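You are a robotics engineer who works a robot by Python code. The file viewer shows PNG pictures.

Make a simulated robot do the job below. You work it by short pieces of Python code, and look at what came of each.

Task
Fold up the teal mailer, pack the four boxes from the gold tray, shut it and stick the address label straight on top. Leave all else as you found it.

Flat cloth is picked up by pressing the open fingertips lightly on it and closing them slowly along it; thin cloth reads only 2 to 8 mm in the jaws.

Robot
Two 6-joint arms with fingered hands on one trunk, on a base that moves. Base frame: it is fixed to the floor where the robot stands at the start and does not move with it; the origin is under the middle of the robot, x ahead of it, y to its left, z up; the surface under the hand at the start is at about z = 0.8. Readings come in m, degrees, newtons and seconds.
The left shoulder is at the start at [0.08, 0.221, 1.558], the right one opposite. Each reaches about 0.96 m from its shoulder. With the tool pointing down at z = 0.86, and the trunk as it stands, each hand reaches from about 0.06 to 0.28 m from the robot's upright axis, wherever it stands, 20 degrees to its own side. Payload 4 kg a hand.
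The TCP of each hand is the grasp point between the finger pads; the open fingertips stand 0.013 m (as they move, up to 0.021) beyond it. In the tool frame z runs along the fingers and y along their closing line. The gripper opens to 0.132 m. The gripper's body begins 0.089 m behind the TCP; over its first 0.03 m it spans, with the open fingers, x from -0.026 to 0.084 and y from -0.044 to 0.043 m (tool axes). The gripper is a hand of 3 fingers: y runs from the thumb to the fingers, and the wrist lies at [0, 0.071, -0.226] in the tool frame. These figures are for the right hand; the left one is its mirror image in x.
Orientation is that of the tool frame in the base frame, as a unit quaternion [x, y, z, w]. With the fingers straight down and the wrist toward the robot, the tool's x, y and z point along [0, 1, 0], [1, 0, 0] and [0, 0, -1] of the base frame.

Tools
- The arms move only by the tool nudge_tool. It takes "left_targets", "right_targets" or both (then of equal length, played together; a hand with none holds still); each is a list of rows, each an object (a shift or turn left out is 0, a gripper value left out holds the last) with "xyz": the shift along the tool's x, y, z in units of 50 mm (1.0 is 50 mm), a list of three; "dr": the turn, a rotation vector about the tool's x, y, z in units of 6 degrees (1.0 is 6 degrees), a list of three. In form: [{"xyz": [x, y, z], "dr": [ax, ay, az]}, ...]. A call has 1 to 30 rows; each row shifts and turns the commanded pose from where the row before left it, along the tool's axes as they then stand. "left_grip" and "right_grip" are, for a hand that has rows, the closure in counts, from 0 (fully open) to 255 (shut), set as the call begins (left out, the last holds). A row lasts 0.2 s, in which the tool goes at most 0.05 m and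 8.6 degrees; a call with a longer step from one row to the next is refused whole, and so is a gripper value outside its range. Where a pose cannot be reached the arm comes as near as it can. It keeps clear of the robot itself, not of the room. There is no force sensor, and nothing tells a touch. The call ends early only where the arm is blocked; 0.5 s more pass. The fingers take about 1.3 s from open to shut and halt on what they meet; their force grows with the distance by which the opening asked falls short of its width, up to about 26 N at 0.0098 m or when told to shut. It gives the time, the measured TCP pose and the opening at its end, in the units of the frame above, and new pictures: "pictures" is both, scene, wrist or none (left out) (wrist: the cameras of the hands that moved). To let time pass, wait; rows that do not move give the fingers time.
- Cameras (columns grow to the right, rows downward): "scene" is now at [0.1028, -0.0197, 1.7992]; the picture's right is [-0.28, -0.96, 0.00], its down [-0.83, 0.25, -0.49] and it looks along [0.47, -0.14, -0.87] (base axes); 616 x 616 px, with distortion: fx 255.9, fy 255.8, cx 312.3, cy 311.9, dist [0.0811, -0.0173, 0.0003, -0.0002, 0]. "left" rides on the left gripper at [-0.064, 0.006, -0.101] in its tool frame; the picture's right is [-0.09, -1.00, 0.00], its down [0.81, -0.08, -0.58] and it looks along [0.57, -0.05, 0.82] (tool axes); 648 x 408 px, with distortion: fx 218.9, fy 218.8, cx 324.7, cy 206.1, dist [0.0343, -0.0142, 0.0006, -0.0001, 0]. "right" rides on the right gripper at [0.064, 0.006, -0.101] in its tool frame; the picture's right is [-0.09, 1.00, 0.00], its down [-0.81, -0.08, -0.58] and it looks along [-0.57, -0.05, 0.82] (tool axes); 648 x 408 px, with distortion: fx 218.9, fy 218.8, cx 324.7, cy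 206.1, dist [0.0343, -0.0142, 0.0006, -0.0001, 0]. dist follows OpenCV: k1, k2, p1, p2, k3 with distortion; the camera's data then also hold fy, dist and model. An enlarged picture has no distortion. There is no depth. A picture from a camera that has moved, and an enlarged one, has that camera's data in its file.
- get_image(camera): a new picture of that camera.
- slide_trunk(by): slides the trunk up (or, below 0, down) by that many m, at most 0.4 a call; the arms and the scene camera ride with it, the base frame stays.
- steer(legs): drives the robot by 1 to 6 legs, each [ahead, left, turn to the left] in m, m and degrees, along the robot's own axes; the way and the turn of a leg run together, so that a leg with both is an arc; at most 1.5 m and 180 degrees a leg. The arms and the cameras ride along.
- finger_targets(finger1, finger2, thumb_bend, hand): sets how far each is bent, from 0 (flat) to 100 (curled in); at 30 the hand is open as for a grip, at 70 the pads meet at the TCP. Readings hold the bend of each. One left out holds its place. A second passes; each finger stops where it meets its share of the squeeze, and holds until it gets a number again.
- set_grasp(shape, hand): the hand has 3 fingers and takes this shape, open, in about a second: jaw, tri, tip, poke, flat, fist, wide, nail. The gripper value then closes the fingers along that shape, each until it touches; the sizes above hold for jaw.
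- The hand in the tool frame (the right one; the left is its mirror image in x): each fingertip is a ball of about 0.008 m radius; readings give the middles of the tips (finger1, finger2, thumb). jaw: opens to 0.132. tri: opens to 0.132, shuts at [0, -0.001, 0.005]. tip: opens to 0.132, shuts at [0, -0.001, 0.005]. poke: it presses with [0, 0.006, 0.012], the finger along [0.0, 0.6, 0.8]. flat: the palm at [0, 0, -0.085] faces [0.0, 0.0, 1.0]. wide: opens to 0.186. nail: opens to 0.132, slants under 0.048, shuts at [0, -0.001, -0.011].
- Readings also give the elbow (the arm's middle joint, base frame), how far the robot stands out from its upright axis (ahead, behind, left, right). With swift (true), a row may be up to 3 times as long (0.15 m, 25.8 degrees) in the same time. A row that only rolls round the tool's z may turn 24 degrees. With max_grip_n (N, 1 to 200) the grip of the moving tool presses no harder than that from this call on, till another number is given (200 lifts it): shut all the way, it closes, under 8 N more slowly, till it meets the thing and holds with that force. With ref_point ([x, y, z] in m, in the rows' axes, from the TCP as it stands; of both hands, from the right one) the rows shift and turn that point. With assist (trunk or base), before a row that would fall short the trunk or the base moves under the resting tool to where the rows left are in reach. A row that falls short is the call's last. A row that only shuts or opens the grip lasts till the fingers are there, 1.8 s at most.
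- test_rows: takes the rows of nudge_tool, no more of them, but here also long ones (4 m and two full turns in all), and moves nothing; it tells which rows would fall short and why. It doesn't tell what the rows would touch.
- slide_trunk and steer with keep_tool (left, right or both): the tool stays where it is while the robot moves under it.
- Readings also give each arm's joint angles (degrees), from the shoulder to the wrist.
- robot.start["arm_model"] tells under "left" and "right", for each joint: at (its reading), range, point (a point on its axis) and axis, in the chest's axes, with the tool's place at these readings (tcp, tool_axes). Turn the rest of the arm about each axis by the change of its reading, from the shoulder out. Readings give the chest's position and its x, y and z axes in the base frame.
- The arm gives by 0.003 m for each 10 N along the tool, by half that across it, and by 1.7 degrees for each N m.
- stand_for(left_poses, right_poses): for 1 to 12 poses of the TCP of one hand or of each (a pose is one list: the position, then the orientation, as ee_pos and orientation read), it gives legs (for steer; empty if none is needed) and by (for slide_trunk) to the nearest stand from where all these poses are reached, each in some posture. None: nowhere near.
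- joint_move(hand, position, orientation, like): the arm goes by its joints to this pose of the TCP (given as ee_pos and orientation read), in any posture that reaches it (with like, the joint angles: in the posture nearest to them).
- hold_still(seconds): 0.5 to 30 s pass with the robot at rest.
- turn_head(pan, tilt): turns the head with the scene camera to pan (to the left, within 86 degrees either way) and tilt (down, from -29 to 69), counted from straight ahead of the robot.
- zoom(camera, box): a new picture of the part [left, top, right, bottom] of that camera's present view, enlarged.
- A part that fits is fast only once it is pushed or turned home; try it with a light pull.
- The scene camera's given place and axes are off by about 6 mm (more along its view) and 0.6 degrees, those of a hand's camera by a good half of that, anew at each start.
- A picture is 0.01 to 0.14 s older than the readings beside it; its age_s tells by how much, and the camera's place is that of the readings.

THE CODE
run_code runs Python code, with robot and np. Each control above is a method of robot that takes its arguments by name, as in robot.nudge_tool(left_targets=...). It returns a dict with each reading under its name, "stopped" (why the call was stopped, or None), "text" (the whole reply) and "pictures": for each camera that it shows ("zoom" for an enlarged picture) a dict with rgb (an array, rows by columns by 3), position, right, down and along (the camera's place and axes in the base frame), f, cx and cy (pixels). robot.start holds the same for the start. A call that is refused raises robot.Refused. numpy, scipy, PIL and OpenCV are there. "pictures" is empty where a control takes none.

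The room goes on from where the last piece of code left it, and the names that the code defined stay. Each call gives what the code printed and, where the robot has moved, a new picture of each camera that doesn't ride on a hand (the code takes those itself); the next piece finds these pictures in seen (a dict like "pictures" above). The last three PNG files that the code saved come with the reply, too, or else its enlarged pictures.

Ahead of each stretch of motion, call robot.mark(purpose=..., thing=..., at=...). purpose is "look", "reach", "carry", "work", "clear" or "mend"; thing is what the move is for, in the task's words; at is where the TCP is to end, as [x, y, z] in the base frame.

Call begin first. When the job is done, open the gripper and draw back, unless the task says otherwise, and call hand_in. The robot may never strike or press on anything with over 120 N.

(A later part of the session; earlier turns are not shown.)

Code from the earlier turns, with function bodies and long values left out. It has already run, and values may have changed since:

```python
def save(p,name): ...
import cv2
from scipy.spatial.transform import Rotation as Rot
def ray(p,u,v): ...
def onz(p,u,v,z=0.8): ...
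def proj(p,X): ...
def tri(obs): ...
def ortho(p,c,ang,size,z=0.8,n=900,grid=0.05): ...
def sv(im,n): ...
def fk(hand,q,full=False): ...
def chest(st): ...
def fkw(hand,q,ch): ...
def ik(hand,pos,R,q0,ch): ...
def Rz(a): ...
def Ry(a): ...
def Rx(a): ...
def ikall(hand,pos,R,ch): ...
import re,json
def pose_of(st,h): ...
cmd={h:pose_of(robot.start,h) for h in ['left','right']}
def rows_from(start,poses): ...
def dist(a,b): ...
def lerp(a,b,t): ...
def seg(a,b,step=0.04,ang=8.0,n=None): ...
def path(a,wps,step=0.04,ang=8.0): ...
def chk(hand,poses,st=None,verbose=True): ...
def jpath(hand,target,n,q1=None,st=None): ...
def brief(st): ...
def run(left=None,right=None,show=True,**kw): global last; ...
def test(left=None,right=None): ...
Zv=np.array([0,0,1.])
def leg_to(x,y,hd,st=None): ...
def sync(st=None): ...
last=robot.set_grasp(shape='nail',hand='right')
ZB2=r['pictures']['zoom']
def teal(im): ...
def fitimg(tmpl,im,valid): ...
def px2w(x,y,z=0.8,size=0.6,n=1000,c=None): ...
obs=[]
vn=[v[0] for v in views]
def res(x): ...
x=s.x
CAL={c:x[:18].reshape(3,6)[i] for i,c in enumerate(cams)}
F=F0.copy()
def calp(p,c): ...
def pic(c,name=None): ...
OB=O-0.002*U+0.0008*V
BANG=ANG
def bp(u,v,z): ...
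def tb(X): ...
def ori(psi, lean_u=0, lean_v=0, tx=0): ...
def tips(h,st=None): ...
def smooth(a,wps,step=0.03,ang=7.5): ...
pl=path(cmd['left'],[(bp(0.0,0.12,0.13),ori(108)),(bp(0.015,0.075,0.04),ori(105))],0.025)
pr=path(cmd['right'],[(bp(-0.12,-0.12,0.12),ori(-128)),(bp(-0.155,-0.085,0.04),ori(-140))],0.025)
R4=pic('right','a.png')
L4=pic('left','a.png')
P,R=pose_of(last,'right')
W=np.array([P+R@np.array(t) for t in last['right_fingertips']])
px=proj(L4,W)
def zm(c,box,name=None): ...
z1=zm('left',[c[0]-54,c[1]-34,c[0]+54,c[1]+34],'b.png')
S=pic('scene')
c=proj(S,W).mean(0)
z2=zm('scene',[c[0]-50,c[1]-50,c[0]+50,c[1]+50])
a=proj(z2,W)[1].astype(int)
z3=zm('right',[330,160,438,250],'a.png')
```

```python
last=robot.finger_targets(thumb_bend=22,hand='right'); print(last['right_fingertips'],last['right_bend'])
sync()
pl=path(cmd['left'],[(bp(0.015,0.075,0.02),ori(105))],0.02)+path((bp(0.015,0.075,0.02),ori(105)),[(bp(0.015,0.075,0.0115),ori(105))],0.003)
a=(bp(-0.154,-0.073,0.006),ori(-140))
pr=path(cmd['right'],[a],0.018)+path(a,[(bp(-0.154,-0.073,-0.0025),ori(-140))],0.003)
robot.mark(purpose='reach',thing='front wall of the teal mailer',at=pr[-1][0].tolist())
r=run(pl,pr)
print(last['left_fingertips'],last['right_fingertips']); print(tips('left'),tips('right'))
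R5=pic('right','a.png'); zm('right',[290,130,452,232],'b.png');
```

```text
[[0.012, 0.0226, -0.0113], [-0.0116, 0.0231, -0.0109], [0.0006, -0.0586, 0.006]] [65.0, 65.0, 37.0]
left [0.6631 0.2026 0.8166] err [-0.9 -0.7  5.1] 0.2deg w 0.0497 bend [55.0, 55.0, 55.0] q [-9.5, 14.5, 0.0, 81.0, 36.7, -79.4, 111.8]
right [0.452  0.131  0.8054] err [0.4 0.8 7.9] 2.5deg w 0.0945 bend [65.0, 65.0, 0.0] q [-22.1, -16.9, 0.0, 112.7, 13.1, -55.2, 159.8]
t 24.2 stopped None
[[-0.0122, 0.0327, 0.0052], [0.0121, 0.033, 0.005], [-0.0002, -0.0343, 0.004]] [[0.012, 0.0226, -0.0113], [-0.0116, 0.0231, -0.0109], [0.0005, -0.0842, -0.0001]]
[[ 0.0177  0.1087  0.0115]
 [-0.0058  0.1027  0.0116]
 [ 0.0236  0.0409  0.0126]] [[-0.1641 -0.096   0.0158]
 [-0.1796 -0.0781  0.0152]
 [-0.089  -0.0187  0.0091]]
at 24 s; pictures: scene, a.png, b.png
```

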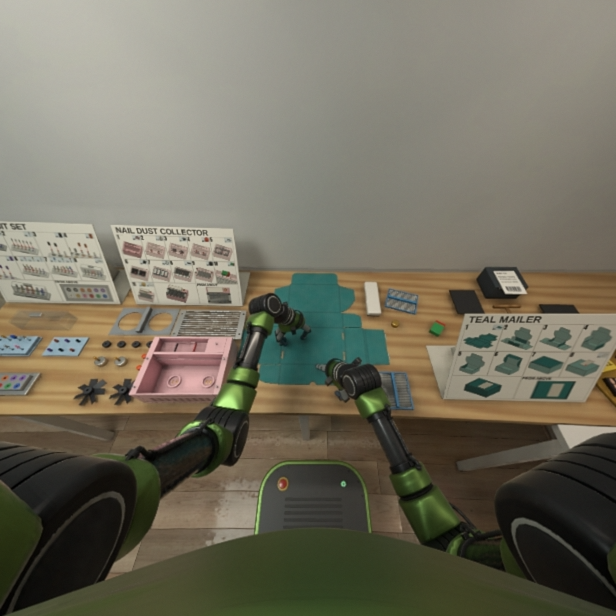

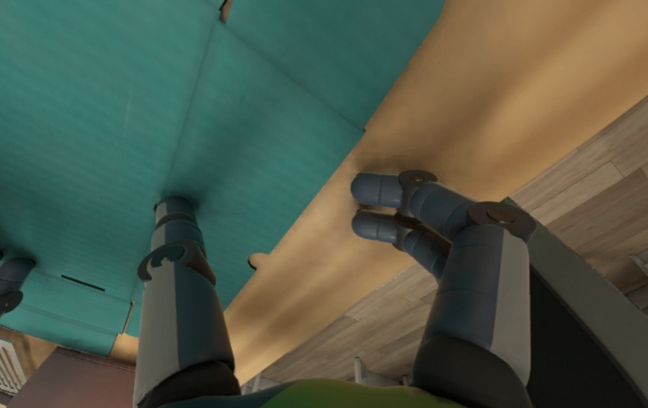

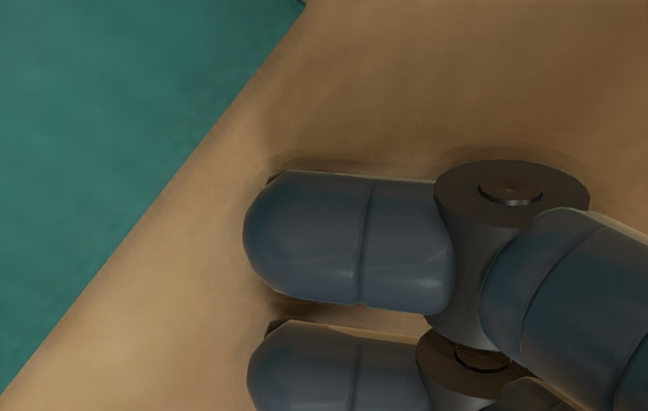

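```python
last=robot.finger_targets(thumb_bend=0,hand='right'); brief(last); print(last['right_fingertips']); print(tips('right'))
R5=pic('right','a.png');
```

```text
left [0.6635 0.2026 0.8167] err [-0.5 -0.7  5.2] 0.1deg w 0.0495 bend [55.0, 55.0, 55.0] q [-9.6, 14.4, 0.0, 81.4, 36.8, -79.6, 112.0]
right [0.4529 0.1301 0.7988] err [ 1.3 -0.1  1.3] 0.4deg w 0.1129 bend [65.0, 65.0, 11.0] q [-22.6, -15.6, 0.0, 111.1, 12.0, -57.2, 160.6]
t 25.5 stopped None
[[0.012, 0.0226, -0.0113], [-0.0116, 0.0231, -0.0109], [0.0002, -0.1033, -0.0166]]
[[-0.1625 -0.0962  0.0102]
 [-0.178  -0.0784  0.0097]
 [-0.0734 -0.0064  0.015 ]]
at 26 s; pictures: scene, a.png
```

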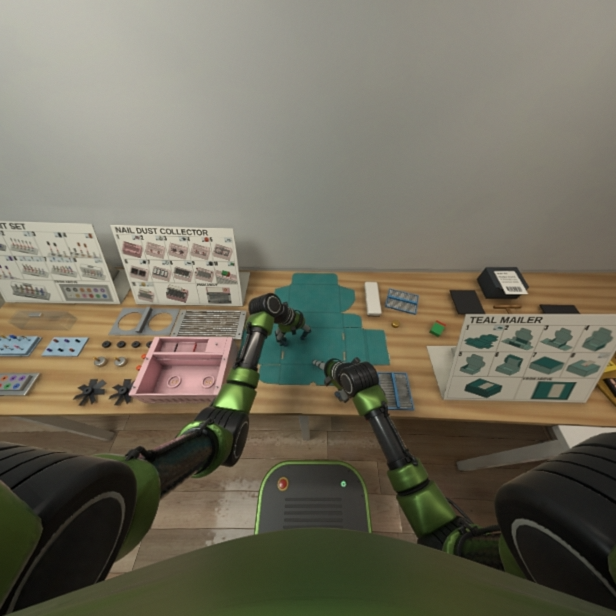

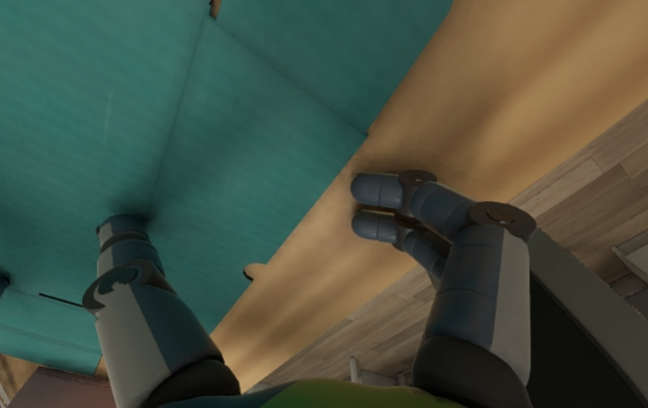

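```python
def sh(h,du=0,dv=0,dz=0,a=None):
    a=a or cmd[h]; return (a[0]+Rz(BANG)@np.array([du,dv,dz]),a[1])
pr=path(cmd['right'],[sh('right',du=0.016)],0.003)
robot.mark(purpose='work',thing='front wall of the teal mailer',at=pr[-1][0].tolist())
r=run([sh('left',dz=0.0015)],pr)
print(last['right_fingertips']); print(tips('right'))
R5=pic('right','a.png'); zm('right',[290,130,452,232],'b.png'); zm('scene',[255,290,375,410],'c.png');
```

```text
left [0.664  0.2013 0.8181] err [-0.  -2.   5.1] 0.4deg w 0.0514 bend [54.0, 55.0, 54.0] q [-9.6, 14.4, 0.0, 81.5, 36.6, -79.5, 112.0]
right [0.4659 0.1245 0.7982] err [-0.6  0.4  0.7] 0.4deg w 0.1153 bend [64.0, 65.0, 11.0] q [-21.4, -13.5, 0.0, 109.5, 12.7, -58.0, 159.6]
t 27.2 stopped None
[[0.0124, 0.0262, -0.0107], [-0.0116, 0.0231, -0.0109], [-0.0001, -0.104, -0.0146]]
[[-0.1509 -0.0991  0.0091]
 [-0.1638 -0.0786  0.0091]
 [-0.0588 -0.0062  0.0124]]
at 27 s; pictures: scene, a.png, b.png, c.png
```

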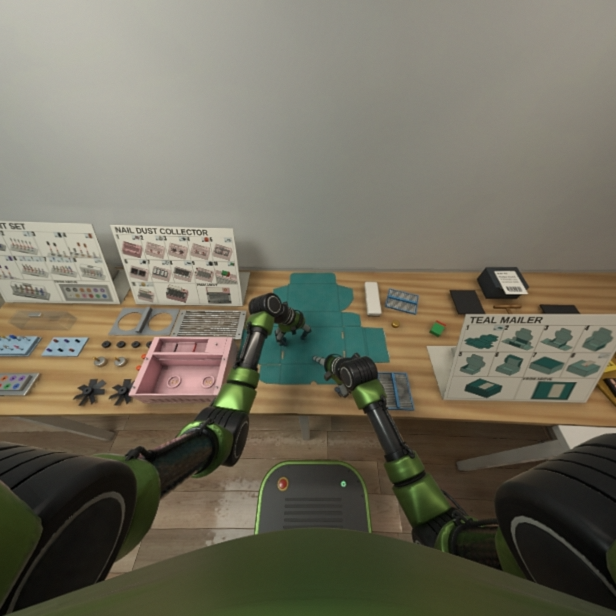

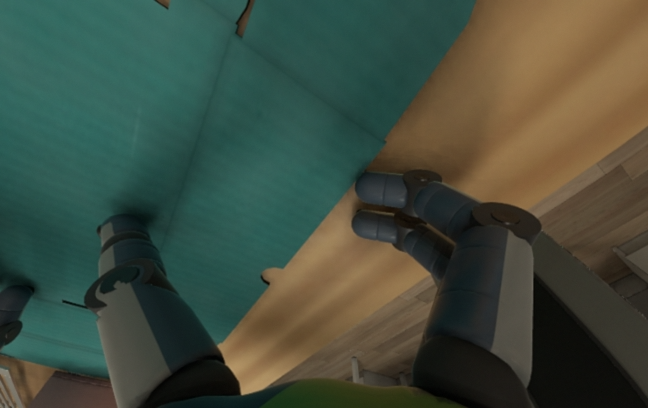

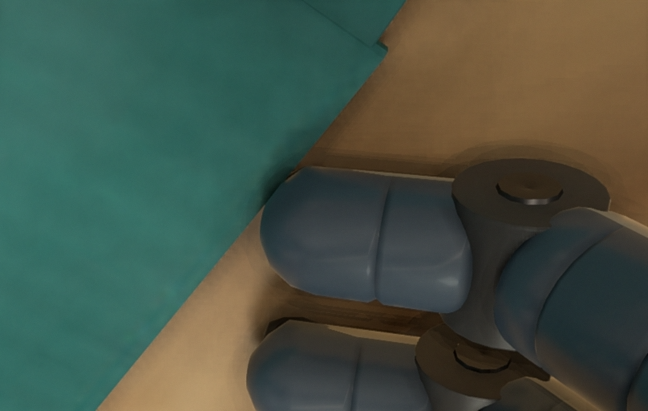

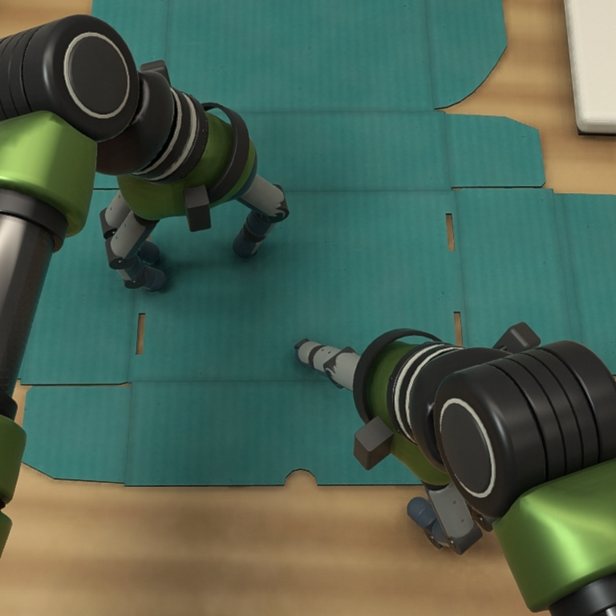

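```python
def cmdtips():
    t=robot.test_rows(left_targets=[{'xyz':[0,0,0]}],right_targets=[{'xyz':[0,0,0]}])['text']; out={}
    for h in ['left','right']:
        m=re.search(h+r' fingertips[^:]*: (\[\[.*?\]\])',t); out[h]=np.array([tb(x) for x in json.loads(m.group(1))])
    return out
print(cmdtips()); print(tips('left'),last['left_fingertips'])
print(last['text'])
pic('left','a.png'); zm('left',[220,130,440,260],'b.png');
```

```text
{'left': array([[ 0.0174,  0.1113,  0.008 ],
       [-0.0055,  0.1041,  0.009 ],
       [ 0.0233,  0.0413,  0.01  ]]), 'right': array([[-0.1497, -0.0984,  0.008 ],
       [-0.1634, -0.0781,  0.009 ],
       [-0.0579, -0.0059,  0.013 ]])}
[[ 0.0185  0.1093  0.0132]
 [-0.0045  0.1018  0.013 ]
 [ 0.0248  0.039   0.0137]] [[-0.012, 0.0342, 0.005], [0.0121, 0.033, 0.005], [0.0002, -0.0353, 0.0044]]
time: 27.2
left_ee_pos: [0.664, 0.2013, 0.8181]
left_orientation: [0.062, 0.998, 0.0, 0.003]
left_grip_width: 0.0514
left_shape: jaw
left_bend: [54.0, 55.0, 54.0]
left_fingertips: [[-0.012, 0.0342, 0.005], [0.0121, 0.033, 0.005], [0.0002, -0.0353, 0.0044]]
left_joint angles: [-9.6, 14.4, 0.0, 81.5, 36.6, -79.5, 112.0]
left_elbow: [0.3774, 0.4507, 1.0472]
right_ee_pos: [0.4659, 0.1245, 0.7982]
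right_orientation: [0.807, -0.591, 0.001, 0.003]
right_grip_width: 0.1153
right_shape: fingers
right_bend: [64.0, 65.0, 11.0]
right_fingertips: [[0.0124, 0.0262, -0.0107], [-0.0116, 0.0231, -0.0109], [-0.0001, -0.104, -0.0146]]
right_joint angles: [-21.4, -13.5, 0.0, 109.5, 12.7, -58.0, 159.6]
right_elbow: [0.0545, 0.1047, 1.023]
left joints allow a turn about the tool's z of: [60.0, -50.0]
right joints allow a turn about the tool's z of: [0.0, -90.0]
trunk travel left (down, up): [-0.651, 0.189]
robot x, y, heading: [0.1111, 0.3399, -21.5]
stands out: [0.653, 0.29, 0.303, 0.314]
chest position: [0.1106, 0.3375, 1.4003]
chest axes: [[0.9326, -0.3608, -0.0009], [0.3608, 0.9326, 0.0003], [0.0008, -0.0006, 1.0]]
head pan, tilt: [0.1, 55.1]
at 27 s; pictures: scene, a.png, b.png
```

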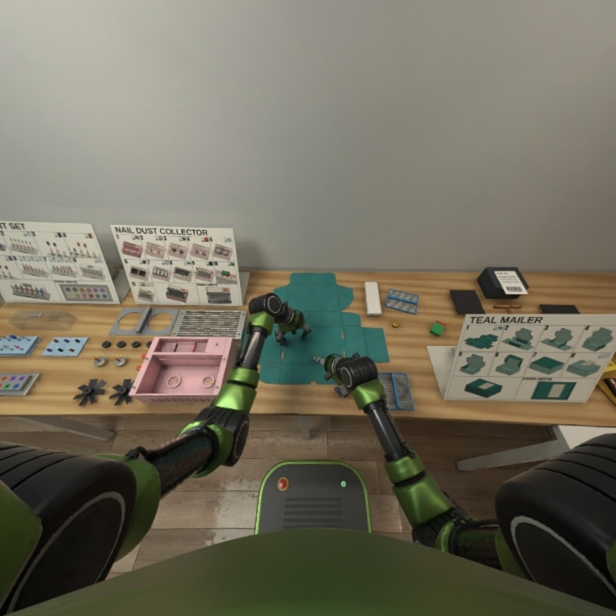

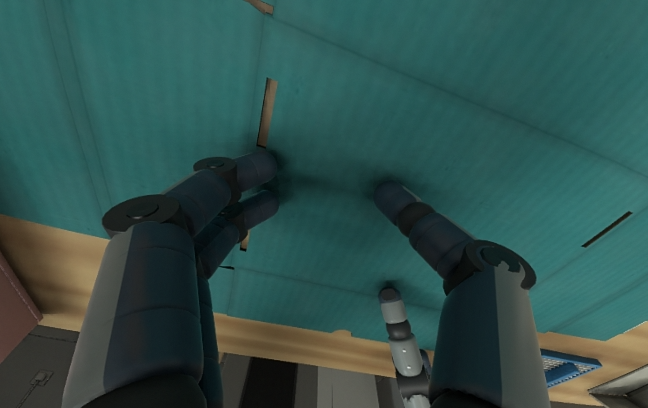

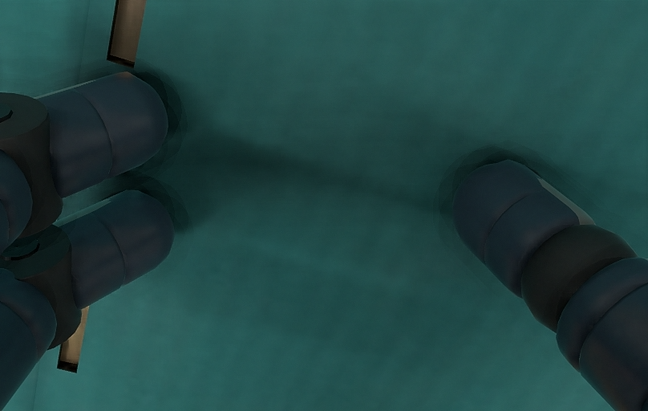

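```python
pr=path(cmd['right'],[sh('right',du=0.001,dz=0.018)],0.004)
r=run(None,pr)
print(last['right_fingertips']); print(tips('right'))
R5=pic('right','a.png'); zm('left',[260,280,476,408],'b.png'); zm('scene',[255,290,375,410],'c.png');
```

```text
left [0.6641 0.2013 0.8182] err [ 0.1 -2.   5.2] 0.3deg w 0.0504 bend [55.0, 55.0, 55.0] q [-9.7, 14.4, 0.0, 81.5, 36.5, -79.6, 112.1]
right [0.4677 0.1242 0.8165] err [0.3 0.5 1. ] 0.2deg w 0.1132 bend [65.0, 65.0, 11.0] q [-21.3, -13.2, 0.0, 112.2, 12.5, -60.9, 160.1]
t 28.7 stopped None
[[0.0123, 0.024, -0.0094], [-0.0116, 0.0231, -0.0109], [-0.0001, -0.104, -0.0146]]
[[-0.1474 -0.0973  0.0259]
 [-0.1621 -0.0783  0.0274]
 [-0.0571 -0.0057  0.0311]]
at 29 s; pictures: scene, a.png, b.png, c.png
```

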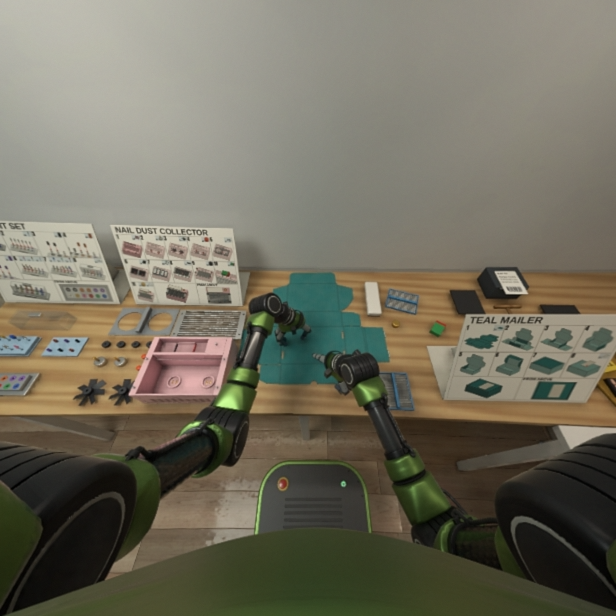

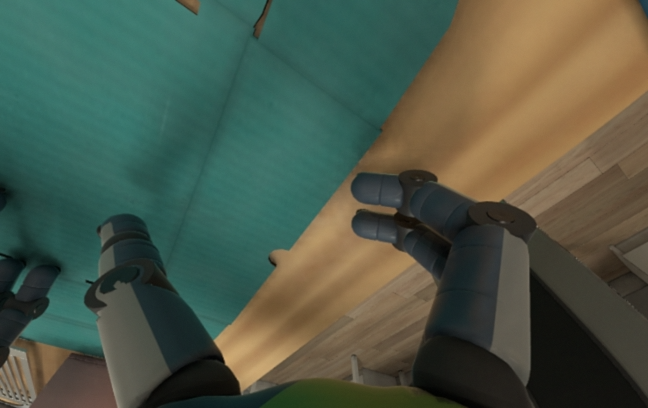

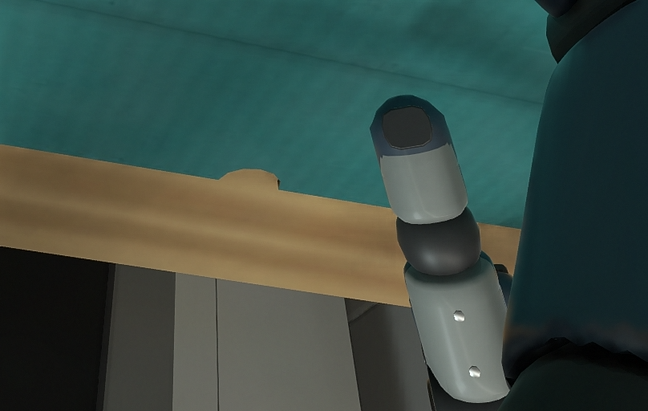

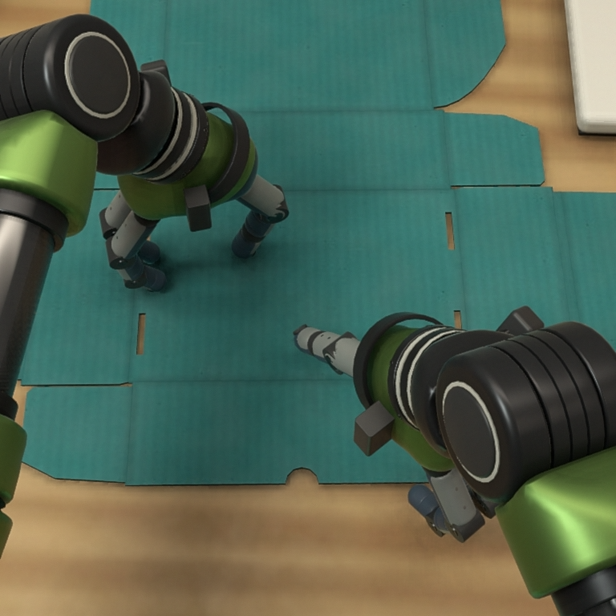

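```python
z1=zm('right',[250,100,466,290],'a.png'); z2=zm('scene',[255,290,375,410]); z3=zm('left',[260,280,476,408])
zm('right',[310,130,418,230],'b.png')
print(tb(tri([(z2,317,484),(z3,279,189)])[0]), tb(tri([(z2,287,484),(z3,218,179)])[0]))
```

```text
[-0.1461 -0.0142  0.005 ] [-0.147   0.0066  0.0048]
at 29 s; pictures: a.png, b.png
```

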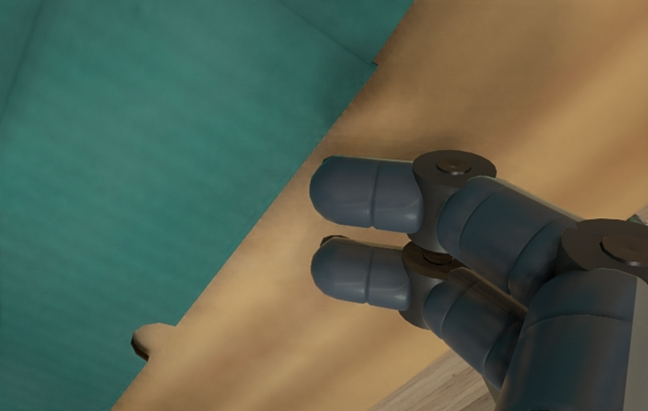

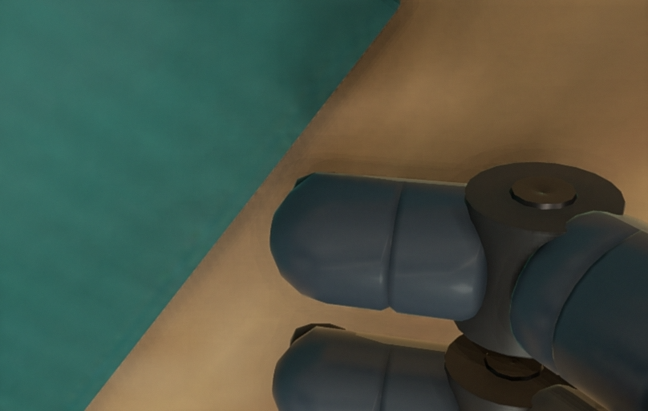

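```python
def orth(p,u,v,size,z=0.002,n=800,grid=0.02):
    im=ortho(p,bp(u,v,0),BANG,size,z=0.8+z,n=n,grid=0)
    if grid:
        for k in np.arange(-30,31)*grid:
            q=int(round((size/2-(k-v))/size*n))
            if 0<=q<n: cv2.line(im,(q,0),(q,10),(255,255,0),1);cv2.putText(im,'%.2f'%k,(q-14,22),0,0.35,(255,255,0),1)
            q=int(round((size/2-(k-u))/size*n))
            if 0<=q<n: cv2.line(im,(0,q),(10,q),(255,255,0),1);cv2.putText(im,'%.2f'%k,(12,q+4),0,0.35,(255,255,0),1)
    return im
zs=zm('scene',[235,270,395,430]); zr=zm('right',[100,0,500,300])
sv(np.hstack([orth(zs,-0.08,-0.07,0.24),orth(R5,-0.08,-0.07,0.24)]),'a.png')
sv(np.hstack([orth(calp(ZB2,'scene'),-0.08,-0.07,0.24),orth(R4,-0.08,-0.07,0.24)]),'b.png')
print(tb(R5['position']),tb(R4['position']),tb(zs['position']))
```

```text
[-0.0996 -0.1294  0.1219] [-0.1182 -0.1435  0.1462] [-0.4431 -0.0049  0.8517]
at 29 s; pictures: a.png, b.png
```

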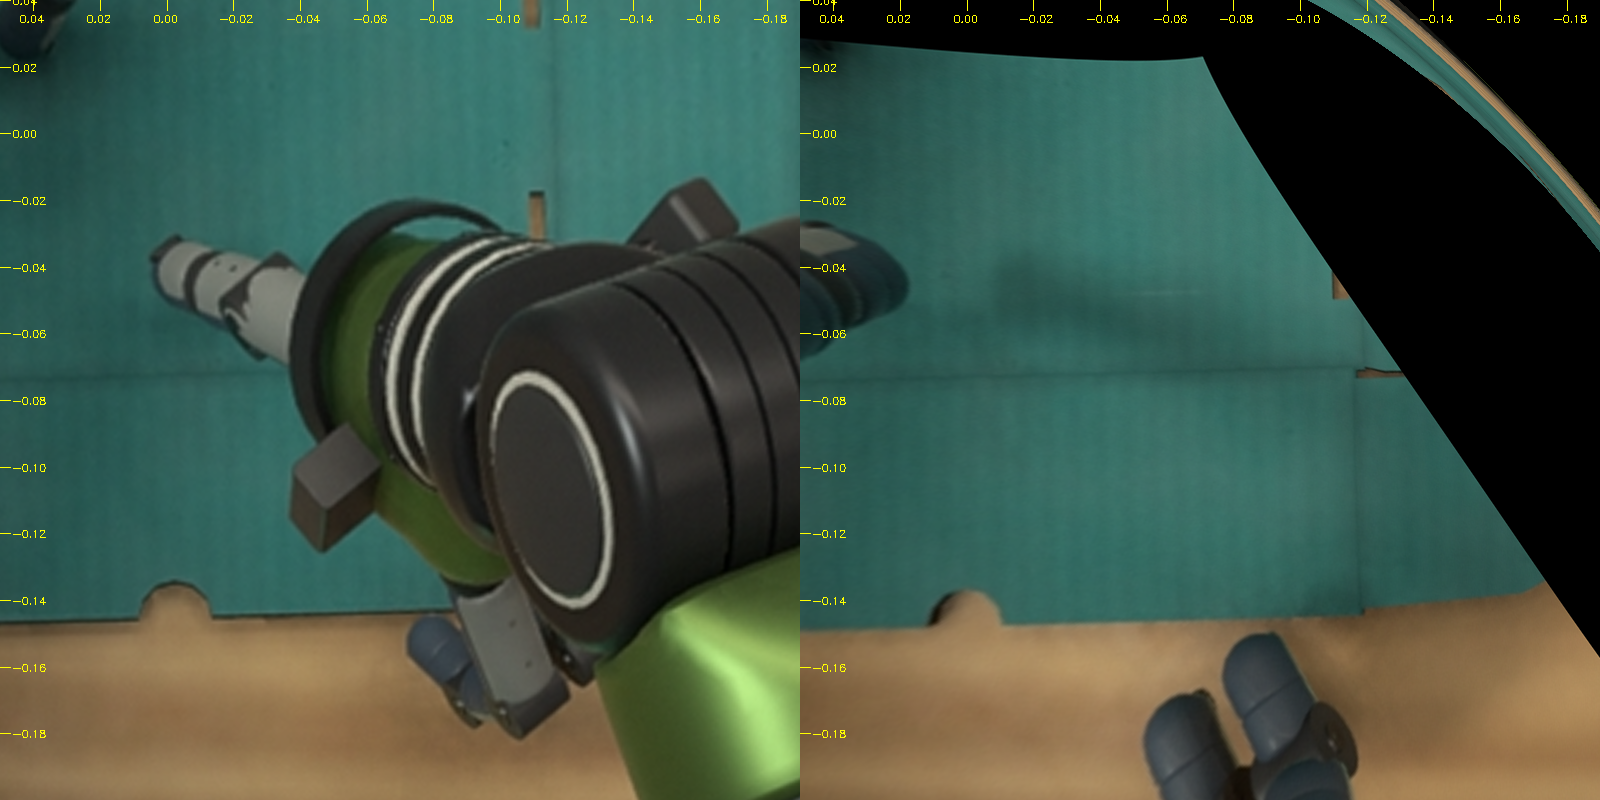

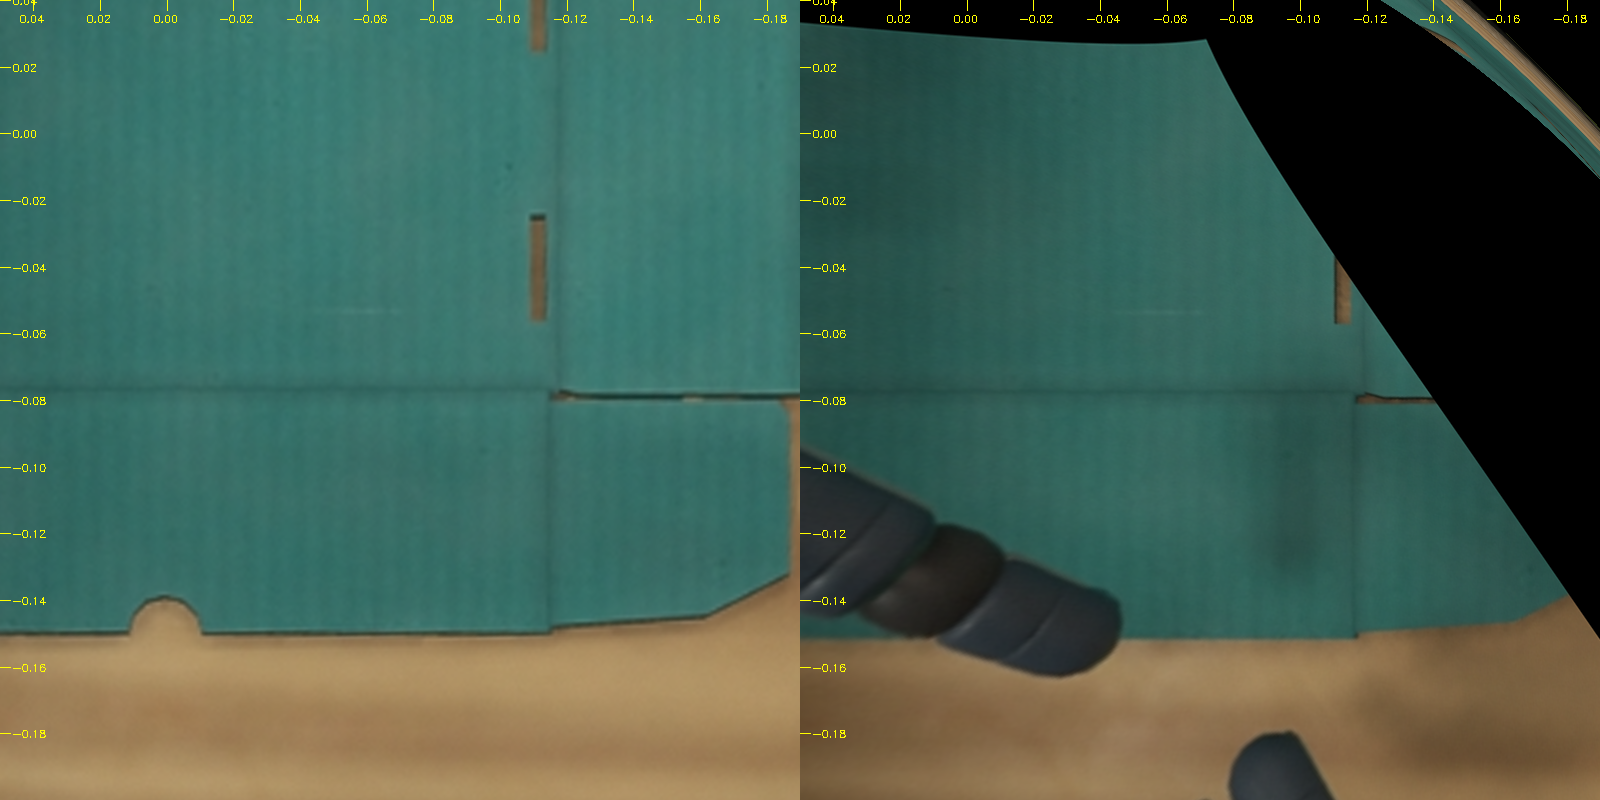

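```python
names='slotLB slotLF slotRB slotRF notch earFL earFR slitFL slitFR slitBL slitBR inLF inRF inRB nL nR dustL dustR earBL earBR cFL cFR cBL cBR'.split()
pv=x[19:19+3*len(vn)].reshape(-1,3)
for j,nm_ in enumerate(names):
    A=np.zeros((3,3));b=np.zeros(3);k=[]
    for nm,c,jj,P,Rc,d in obs:
        if jj!=j: continue
        kk=CAL[c]; P2=P+Rc@kk[:3]+pv[vn.index(nm)]; dd=Rc@Rot.from_rotvec(kk[3:]).as_matrix()@d
        w=1/(np.linalg.norm(F[j]-P2)*(0.002 if c!='scene' else 0.0008))**2
        M=(np.eye(3)-np.outer(dd,dd))*w;A+=M;b+=M@P2;k.append(nm)
    if len(k)>2: print(nm_,tb(np.linalg.solve(A,b)),'sd z %.4f'%np.sqrt(np.linalg.inv(A)[2,2]),len(k))
c=proj(zs,bp(0,-0.25,0))[0]; z=zm('scene',[340,290,420,390]); sv(orth(z,0.0,-0.22,0.22),'a.png')
z=zm('left',[0,60,260,224],'b.png')
z=zm('left',[500,170,648,270],'c.png')
```

```text
slotLB [0.0406 0.1118 0.002 ] sd z 0.0006 9
slotLF [-0.0404  0.1119  0.0016] sd z 0.0006 8
slotRB [ 0.0404 -0.112   0.0015] sd z 0.0006 9
slotRF [-0.0407 -0.1119  0.0015] sd z 0.0006 9
notch [-0.1429  0.0002  0.0019] sd z 0.0005 10
earFL [-0.1329  0.1875  0.003 ] sd z 0.0006 8
earFR [-0.1333 -0.187   0.0019] sd z 0.0008 7
slitFL [-0.0792  0.1872  0.0021] sd z 0.0006 8
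slitFR [-0.0796 -0.187   0.0018] sd z 0.0006 9
inLF [-0.0718  0.2689  0.0029] sd z 0.0007 8
inRF [-0.0713 -0.2689  0.0019] sd z 0.0007 8
inRB [ 0.0698 -0.2693  0.0021] sd z 0.0008 7
nL [0.1505 0.1105 0.0018] sd z 0.0013 5
nR [ 0.15   -0.1123  0.0026] sd z 0.0015 5
dustL [0.254  0.1678 0.0132] sd z 0.0049 3
dustR [ 0.2583 -0.1703  0.0066] sd z 0.0041 3
earBL [0.132  0.1835 0.0038] sd z 0.0015 5
earBR [ 0.1306 -0.1874  0.0026] sd z 0.0010 6
cFL [-0.0792  0.117   0.0009] sd z 0.0008 4
cFR [-0.0796 -0.1159  0.0021] sd z 0.0008 6
cBL [0.0783 0.1162 0.0025] sd z 0.0007 7
cBR [ 0.0782 -0.115   0.0018] sd z 0.0011 5
at 29 s; pictures: a.png, b.png, c.png
```

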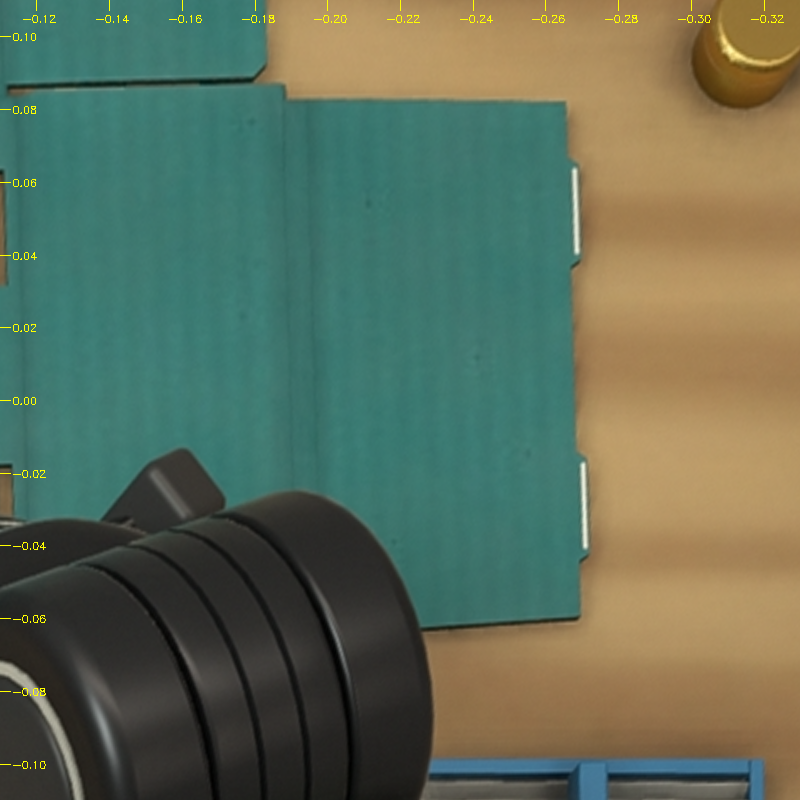

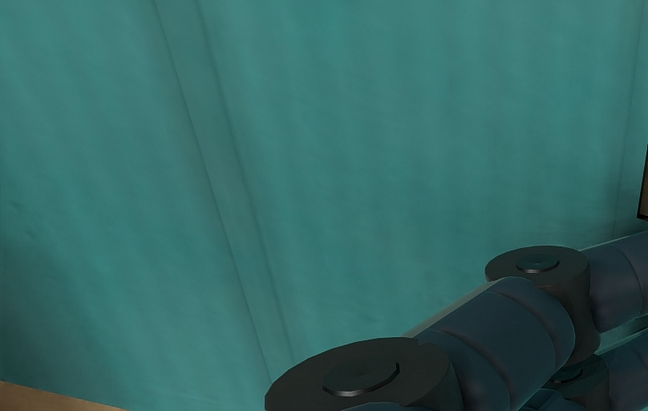

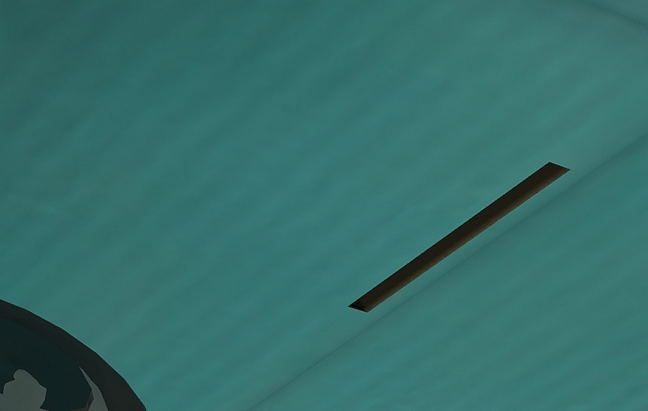

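```python
ZB2c=calp(ZB2,'scene'); TEM=ortho(ZB2c,bp(0,0,0),BANG,0.6,z=0.802,n=1000,grid=0); TEMt=cv2.GaussianBlur(teal(TEM),(0,0),1.2)
def refit(p,pts=((0.0405,0.112),(-0.0405,0.112),(0.0405,-0.112),(-0.0405,-0.112)),s=30,h=36,apply=True,thr=0.7):
    global OB,BANG
    t=cv2.GaussianBlur(teal(ortho(p,bp(0,0,0),BANG,0.6,z=0.802,n=1000,grid=0)),(0,0),1.2); A=[];B=[]
    for u,v in pts:
        x,y=int(500-v/0.0006),int(500-u/0.0006)
        m=cv2.matchTemplate(t[y-h-s:y+h+s+1,x-h-s:x+h+s+1],TEMt[y-h:y+h+1,x-h:x+h+1],cv2.TM_CCOEFF_NORMED); _,mx,_,(a,b)=cv2.minMaxLoc(m)
        print((u,v),'%.2f'%mx,round(-(b-s)*.6,1),round(-(a-s)*.6,1))
        if mx>thr: A.append([u,v]);B.append([u-(b-s)*0.0006,v-(a-s)*0.0006])
    A=np.array(A);B=np.array(B); a=A-A.mean(0);b=B-B.mean(0)
    th=np.degrees(np.arctan2((a[:,0]*b[:,1]-a[:,1]*b[:,0]).sum(),(a*b).sum())); t=B.mean(0)-Rz(th)[:2,:2]@A.mean(0)
    print('turn %.2f'%th,'shift',t)
    if apply: OB=bp(t[0],t[1],0); BANG+=th
refit(zs,pts=[(-0.0405,0.112),(0.0405,-0.112),(-0.143,0),(-0.133,0.187),(-0.072,0.269),(0.07,-0.269),(0.15,-0.112),(-0.072,-0.269)])
print(OB,BANG,tips('left'))
a=(bp(-0.108,-0.177,0.014),ori(-90))
pr=path(cmd['right'],[(bp(-0.125,-0.14,0.028),ori(-110)),a],0.02)+path(a,[(bp(-0.108,-0.175,-0.003),ori(-90))],0.005)
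chk('right',pr)
robot.mark(purpose='mend',thing='right front ear of the teal mailer',at=pr[-1][0].tolist())
r=run(None,pr); print(last['right_fingertips']); print(tips('right'))
R5=pic('right','a.png'); zm('right',[290,130,452,262],'b.png');
```

```text
(-0.0405, 0.112) 0.99 1.2 0.0
(0.0405, -0.112) 0.99 7.2 2.4
(-0.143, 0) 1.00 4.2 -3.0
(-0.133, 0.187) 0.69 -0.6 -5.4
Traceback (most recent call last):
  File "code34", line 15, in <module>
    refit(zs,pts=[(-0.0405,0.112),(0.0405,-0.112),(-0.143,0),(-0.133,0.187),(-0.072,0.269),(0.07,-0.269),(0.15,-0.112),(-0.072,-0.269)])
    ~~~~~^^^^^^^^^^^^^^^^^^^^^^^^^^^^^^^^^^^^^^^^^^^^^^^^^^^^^^^^^^^^^^^^^^^^^^^^^^^^^^^^^^^^^^^^^^^^^^^^^^^^^^^^^^^^^^^^^^^^^^^^^^^^^^^
  File "code34", line 8, in refit
    m=cv2.matchTemplate(t[y-h-s:y+h+s+1,x-h-s:x+h+s+1],TEMt[y-h:y+h+1,x-h:x+h+1],cv2.TM_CCOEFF_NORMED); _,mx,_,(a,b)=cv2.minMaxLoc(m)
cv2.error: OpenCV(4.12.0) /io/opencv/modules/imgproc/src/templmatch.cpp:1179: error: (-215:Assertion failed) _img.size().height <= _templ.size().height && _img.size().width <= _templ.size().width in function 'matchTemplate'
at 29 s; pictures: none, as the robot has not moved
```

```python
refit(zs,pts=[(-0.0405,0.112),(0.0405,-0.112),(-0.143,0),(0.15,-0.112),(0.078,-0.187),(0.15,0.112)])
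print(OB,BANG,tips('left'))
a=(bp(-0.108,-0.177,0.014),ori(-90))
pr=path(cmd['right'],[(bp(-0.125,-0.14,0.028),ori(-110)),a],0.02)+path(a,[(bp(-0.108,-0.175,-0.003),ori(-90))],0.005)
chk('right',pr)
robot.mark(purpose='mend',thing='right front ear of the teal mailer',at=pr[-1][0].tolist())
r=run(None,pr); print(last['right_fingertips']); print(tips('right'))
R5=pic('right','a.png'); zm('right',[290,130,452,262],'b.png');
```

```text
(-0.0405, 0.112) 0.99 1.2 0.0
(0.0405, -0.112) 0.99 7.2 2.4
(-0.143, 0) 1.00 4.2 -3.0
(0.15, -0.112) 1.00 7.2 6.0
(0.078, -0.187) 0.89 9.6 -1.8
(0.15, 0.112) 0.33 15.6 -18.0
turn 1.48 shift [0.0043 0.0003]
[0.6259 0.1382 0.8   ] -20.721639386443208 [[ 0.0166  0.1075  0.0136]
 [-0.0061  0.1018  0.0132]
 [ 0.0215  0.0398  0.0135]]
right n 11 worst 0.0000 min [ -15.  -12.   98.   22. -100.   90.] max [  4.  -2. 112.  41. -65. 146.] end [  4.  -2.  98.  40. -98.  90.]
left [0.6641 0.2015 0.8182] err [ 0.1 -1.8  5.2] 0.2deg w 0.0502 bend [55.0, 55.0, 55.0] q [-9.6, 14.4, 0.0, 81.6, 36.6, -79.7, 112.1]
right [0.4622 0.0131 0.7978] err [-0.8  0.4  0.8] 0.4deg w 0.1132 bend [65.0, 65.0, 11.0] q [3.9, -2.6, 0.0, 99.1, 40.0, -97.5, 90.7]
t 31.6 stopped None
[[0.0123, 0.024, -0.0094], [-0.0116, 0.0231, -0.0109], [-0.0001, -0.104, -0.0146]]
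[[-0.0966 -0.1989  0.0074]
 [-0.1205 -0.198   0.0088]
 [-0.109  -0.0708  0.0119]]
at 32 s; pictures: scene, a.png, b.png
```

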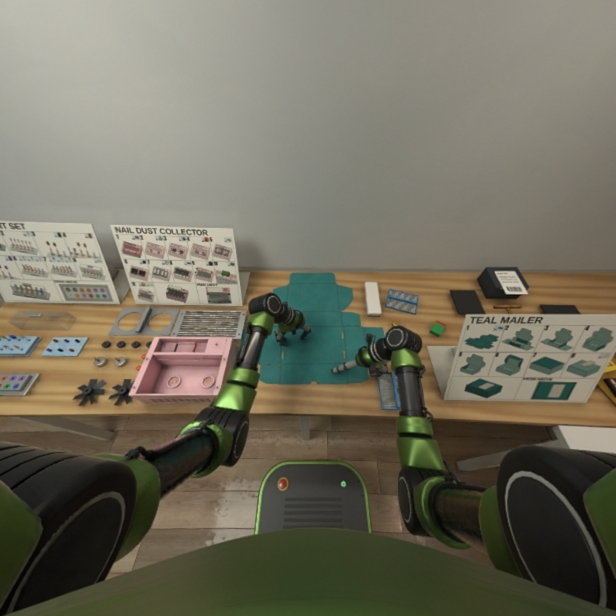

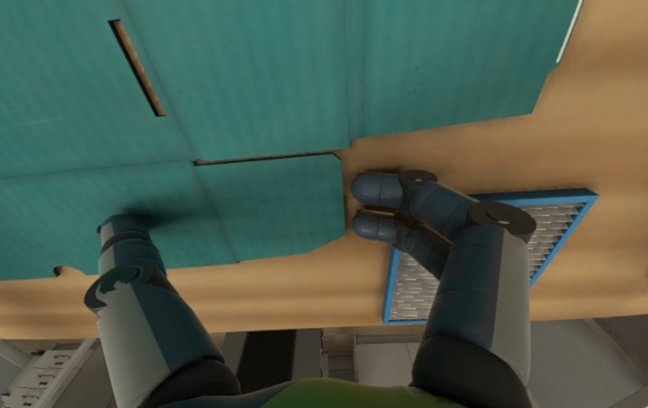

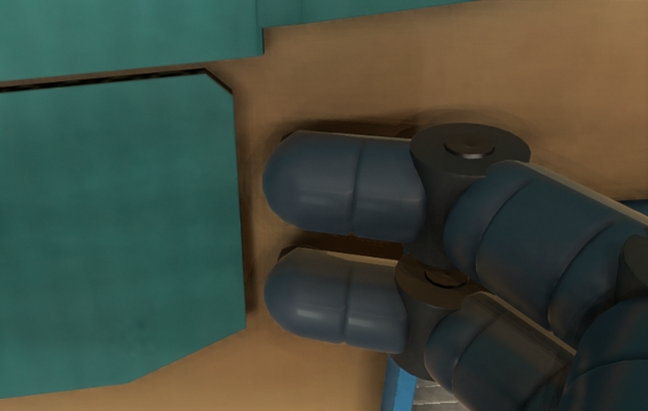

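```python
pr=path(cmd['right'],[sh('right',dv=0.009,dz=-0.001)],0.002)
robot.mark(purpose='work',thing='right front ear of the teal mailer',at=pr[-1][0].tolist())
r=run(None,pr); print(last['right_fingertips']); print(tips('right'))
R5=pic('right'); zm('right',[290,130,452,262],'a.png'); zm('right',[320,160,400,250],'b.png');
```

```text
left [0.664  0.2014 0.818 ] err [-0.  -1.9  5. ] 0.3deg w 0.0509 bend [55.0, 55.0, 55.0] q [-9.6, 14.3, 0.0, 81.5, 36.6, -79.6, 112.0]
right [0.4644 0.0206 0.7992] err [-1.8 -0.5  3.2] 0.3deg w 0.1144 bend [64.0, 64.0, 11.0] q [2.6, -2.6, 0.0, 99.0, 40.0, -96.6, 91.7]
t 33.0 stopped None
[[0.0113, 0.0244, -0.0097], [-0.0122, 0.0252, -0.0101], [-0.0001, -0.104, -0.0146]]
[[-0.0983 -0.1915  0.009 ]
 [-0.1218 -0.1923  0.0093]
 [-0.1094 -0.0631  0.0135]]
at 33 s; pictures: scene, a.png, b.png
```

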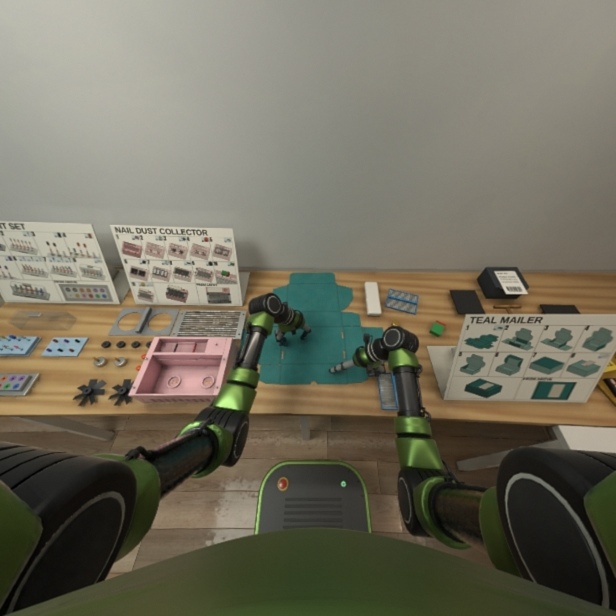

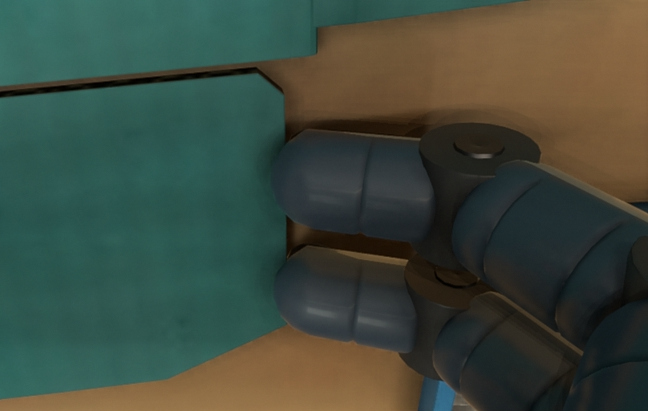

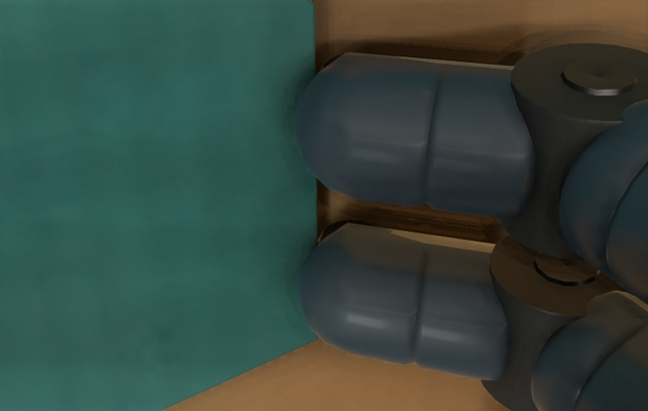

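```python
a=sh('right',dv=0.002)
pr=[a,a]+path(a,[sh('right',dv=0.001,dz=0.012,a=a)],0.002)
r=run(None,pr); print(last['right_fingertips']); print(tips('right'))
R5=pic('right','c.png'); zm('right',[290,130,452,262],'a.png'); zm('right',[320,160,400,250],'b.png');
```

```text
left [0.664  0.2013 0.8181] err [-0.  -2.   5.1] 0.1deg w 0.0503 bend [54.0, 55.0, 55.0] q [-9.5, 14.5, 0.0, 81.4, 36.7, -79.8, 112.0]
right [0.4667 0.023  0.808 ] err [-0.5 -0.9  0. ] 0.3deg w 0.1147 bend [64.0, 64.0, 11.0] q [2.2, -2.6, 0.0, 100.7, 40.1, -97.6, 93.3]
t 35.3 stopped None
[[0.0113, 0.0244, -0.0097], [-0.0122, 0.0252, -0.0101], [-0.0001, -0.104, -0.0146]]
[[-0.097  -0.1885  0.0178]
 [-0.1205 -0.1892  0.0181]
 [-0.1078 -0.06    0.0224]]
at 35 s; pictures: scene, c.png, a.png, b.png
```

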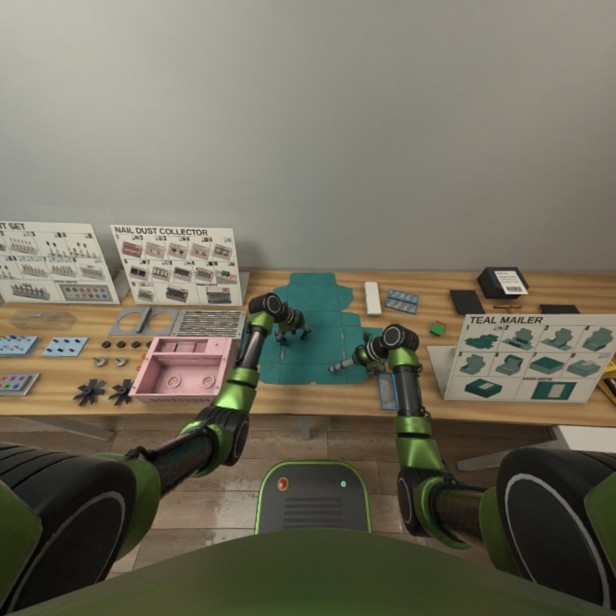

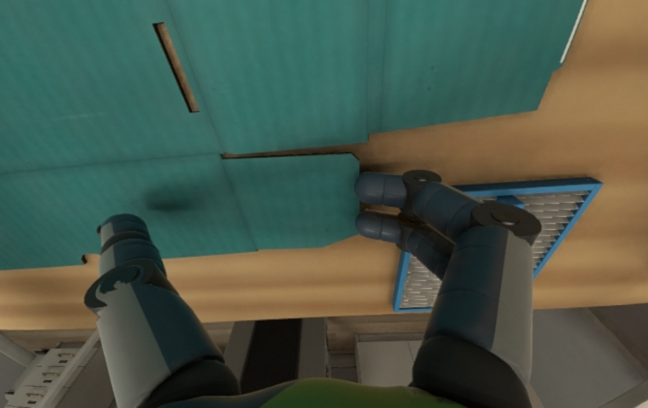

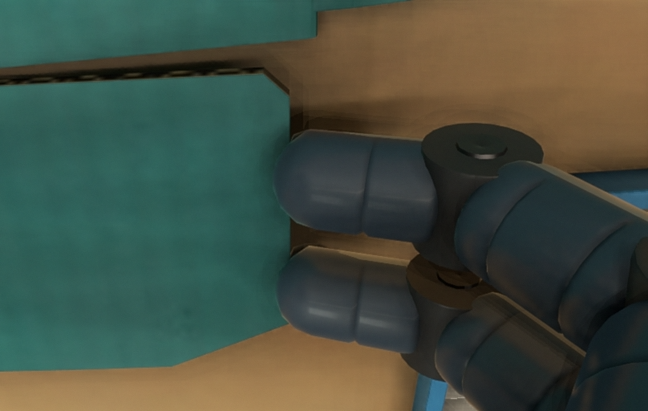

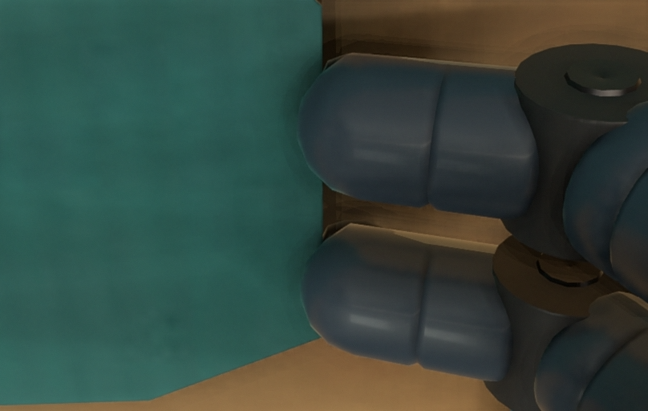

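```python
def arc(h,axis,c,r,a0,a1,step=4,dr=0.0):
    # shift the hand (no turn) so that a point at radius r, angle a0 about a crease goes to a1; c = unit outward direction in the box frame
    P0,R0=cmd[h]; out=[]; n=max(1,int(np.ceil(abs(a1-a0)/step))); c=np.array([c[0],c[1],0.])
    f=lambda a,r: c*r*np.cos(np.radians(a))+Zv*r*np.sin(np.radians(a))
    for i in range(1,n+1):
        a=a0+(a1-a0)*i/n; out.append((P0+Rz(BANG)@(f(a,r+dr*i/n)-f(a0,r)),R0))
    return out
pr=arc('right',None,(0,-1),0.0705,7.5,65,step=5)
r=run(None,pr); print(last['right_fingertips']); print(tips('right'))
R5=pic('right','a.png'); zm('scene',[290,310,410,430],'b.png');
```

```text
left [0.6639 0.2014 0.8181] err [-0.1 -1.9  5.1] 0.2deg w 0.0512 bend [54.0, 54.0, 55.0] q [-9.6, 14.6, 0.0, 81.3, 36.7, -79.9, 112.1]
right [0.4818 0.0612 0.8633] err [ 0.4 -0.2  0.6] 0.4deg w 0.1121 bend [66.0, 66.0, 11.0] q [-4.3, -1.5, 0.0, 108.9, 40.4, -100.5, 104.1]
t 38.3 stopped None
[[0.0116, 0.0229, -0.011], [-0.0112, 0.0235, -0.0111], [-0.0001, -0.104, -0.0146]]
[[-0.096  -0.1458  0.0745]
 [-0.1188 -0.1464  0.0745]
 [-0.1077 -0.0189  0.0774]]
at 38 s; pictures: scene, a.png, b.png
```

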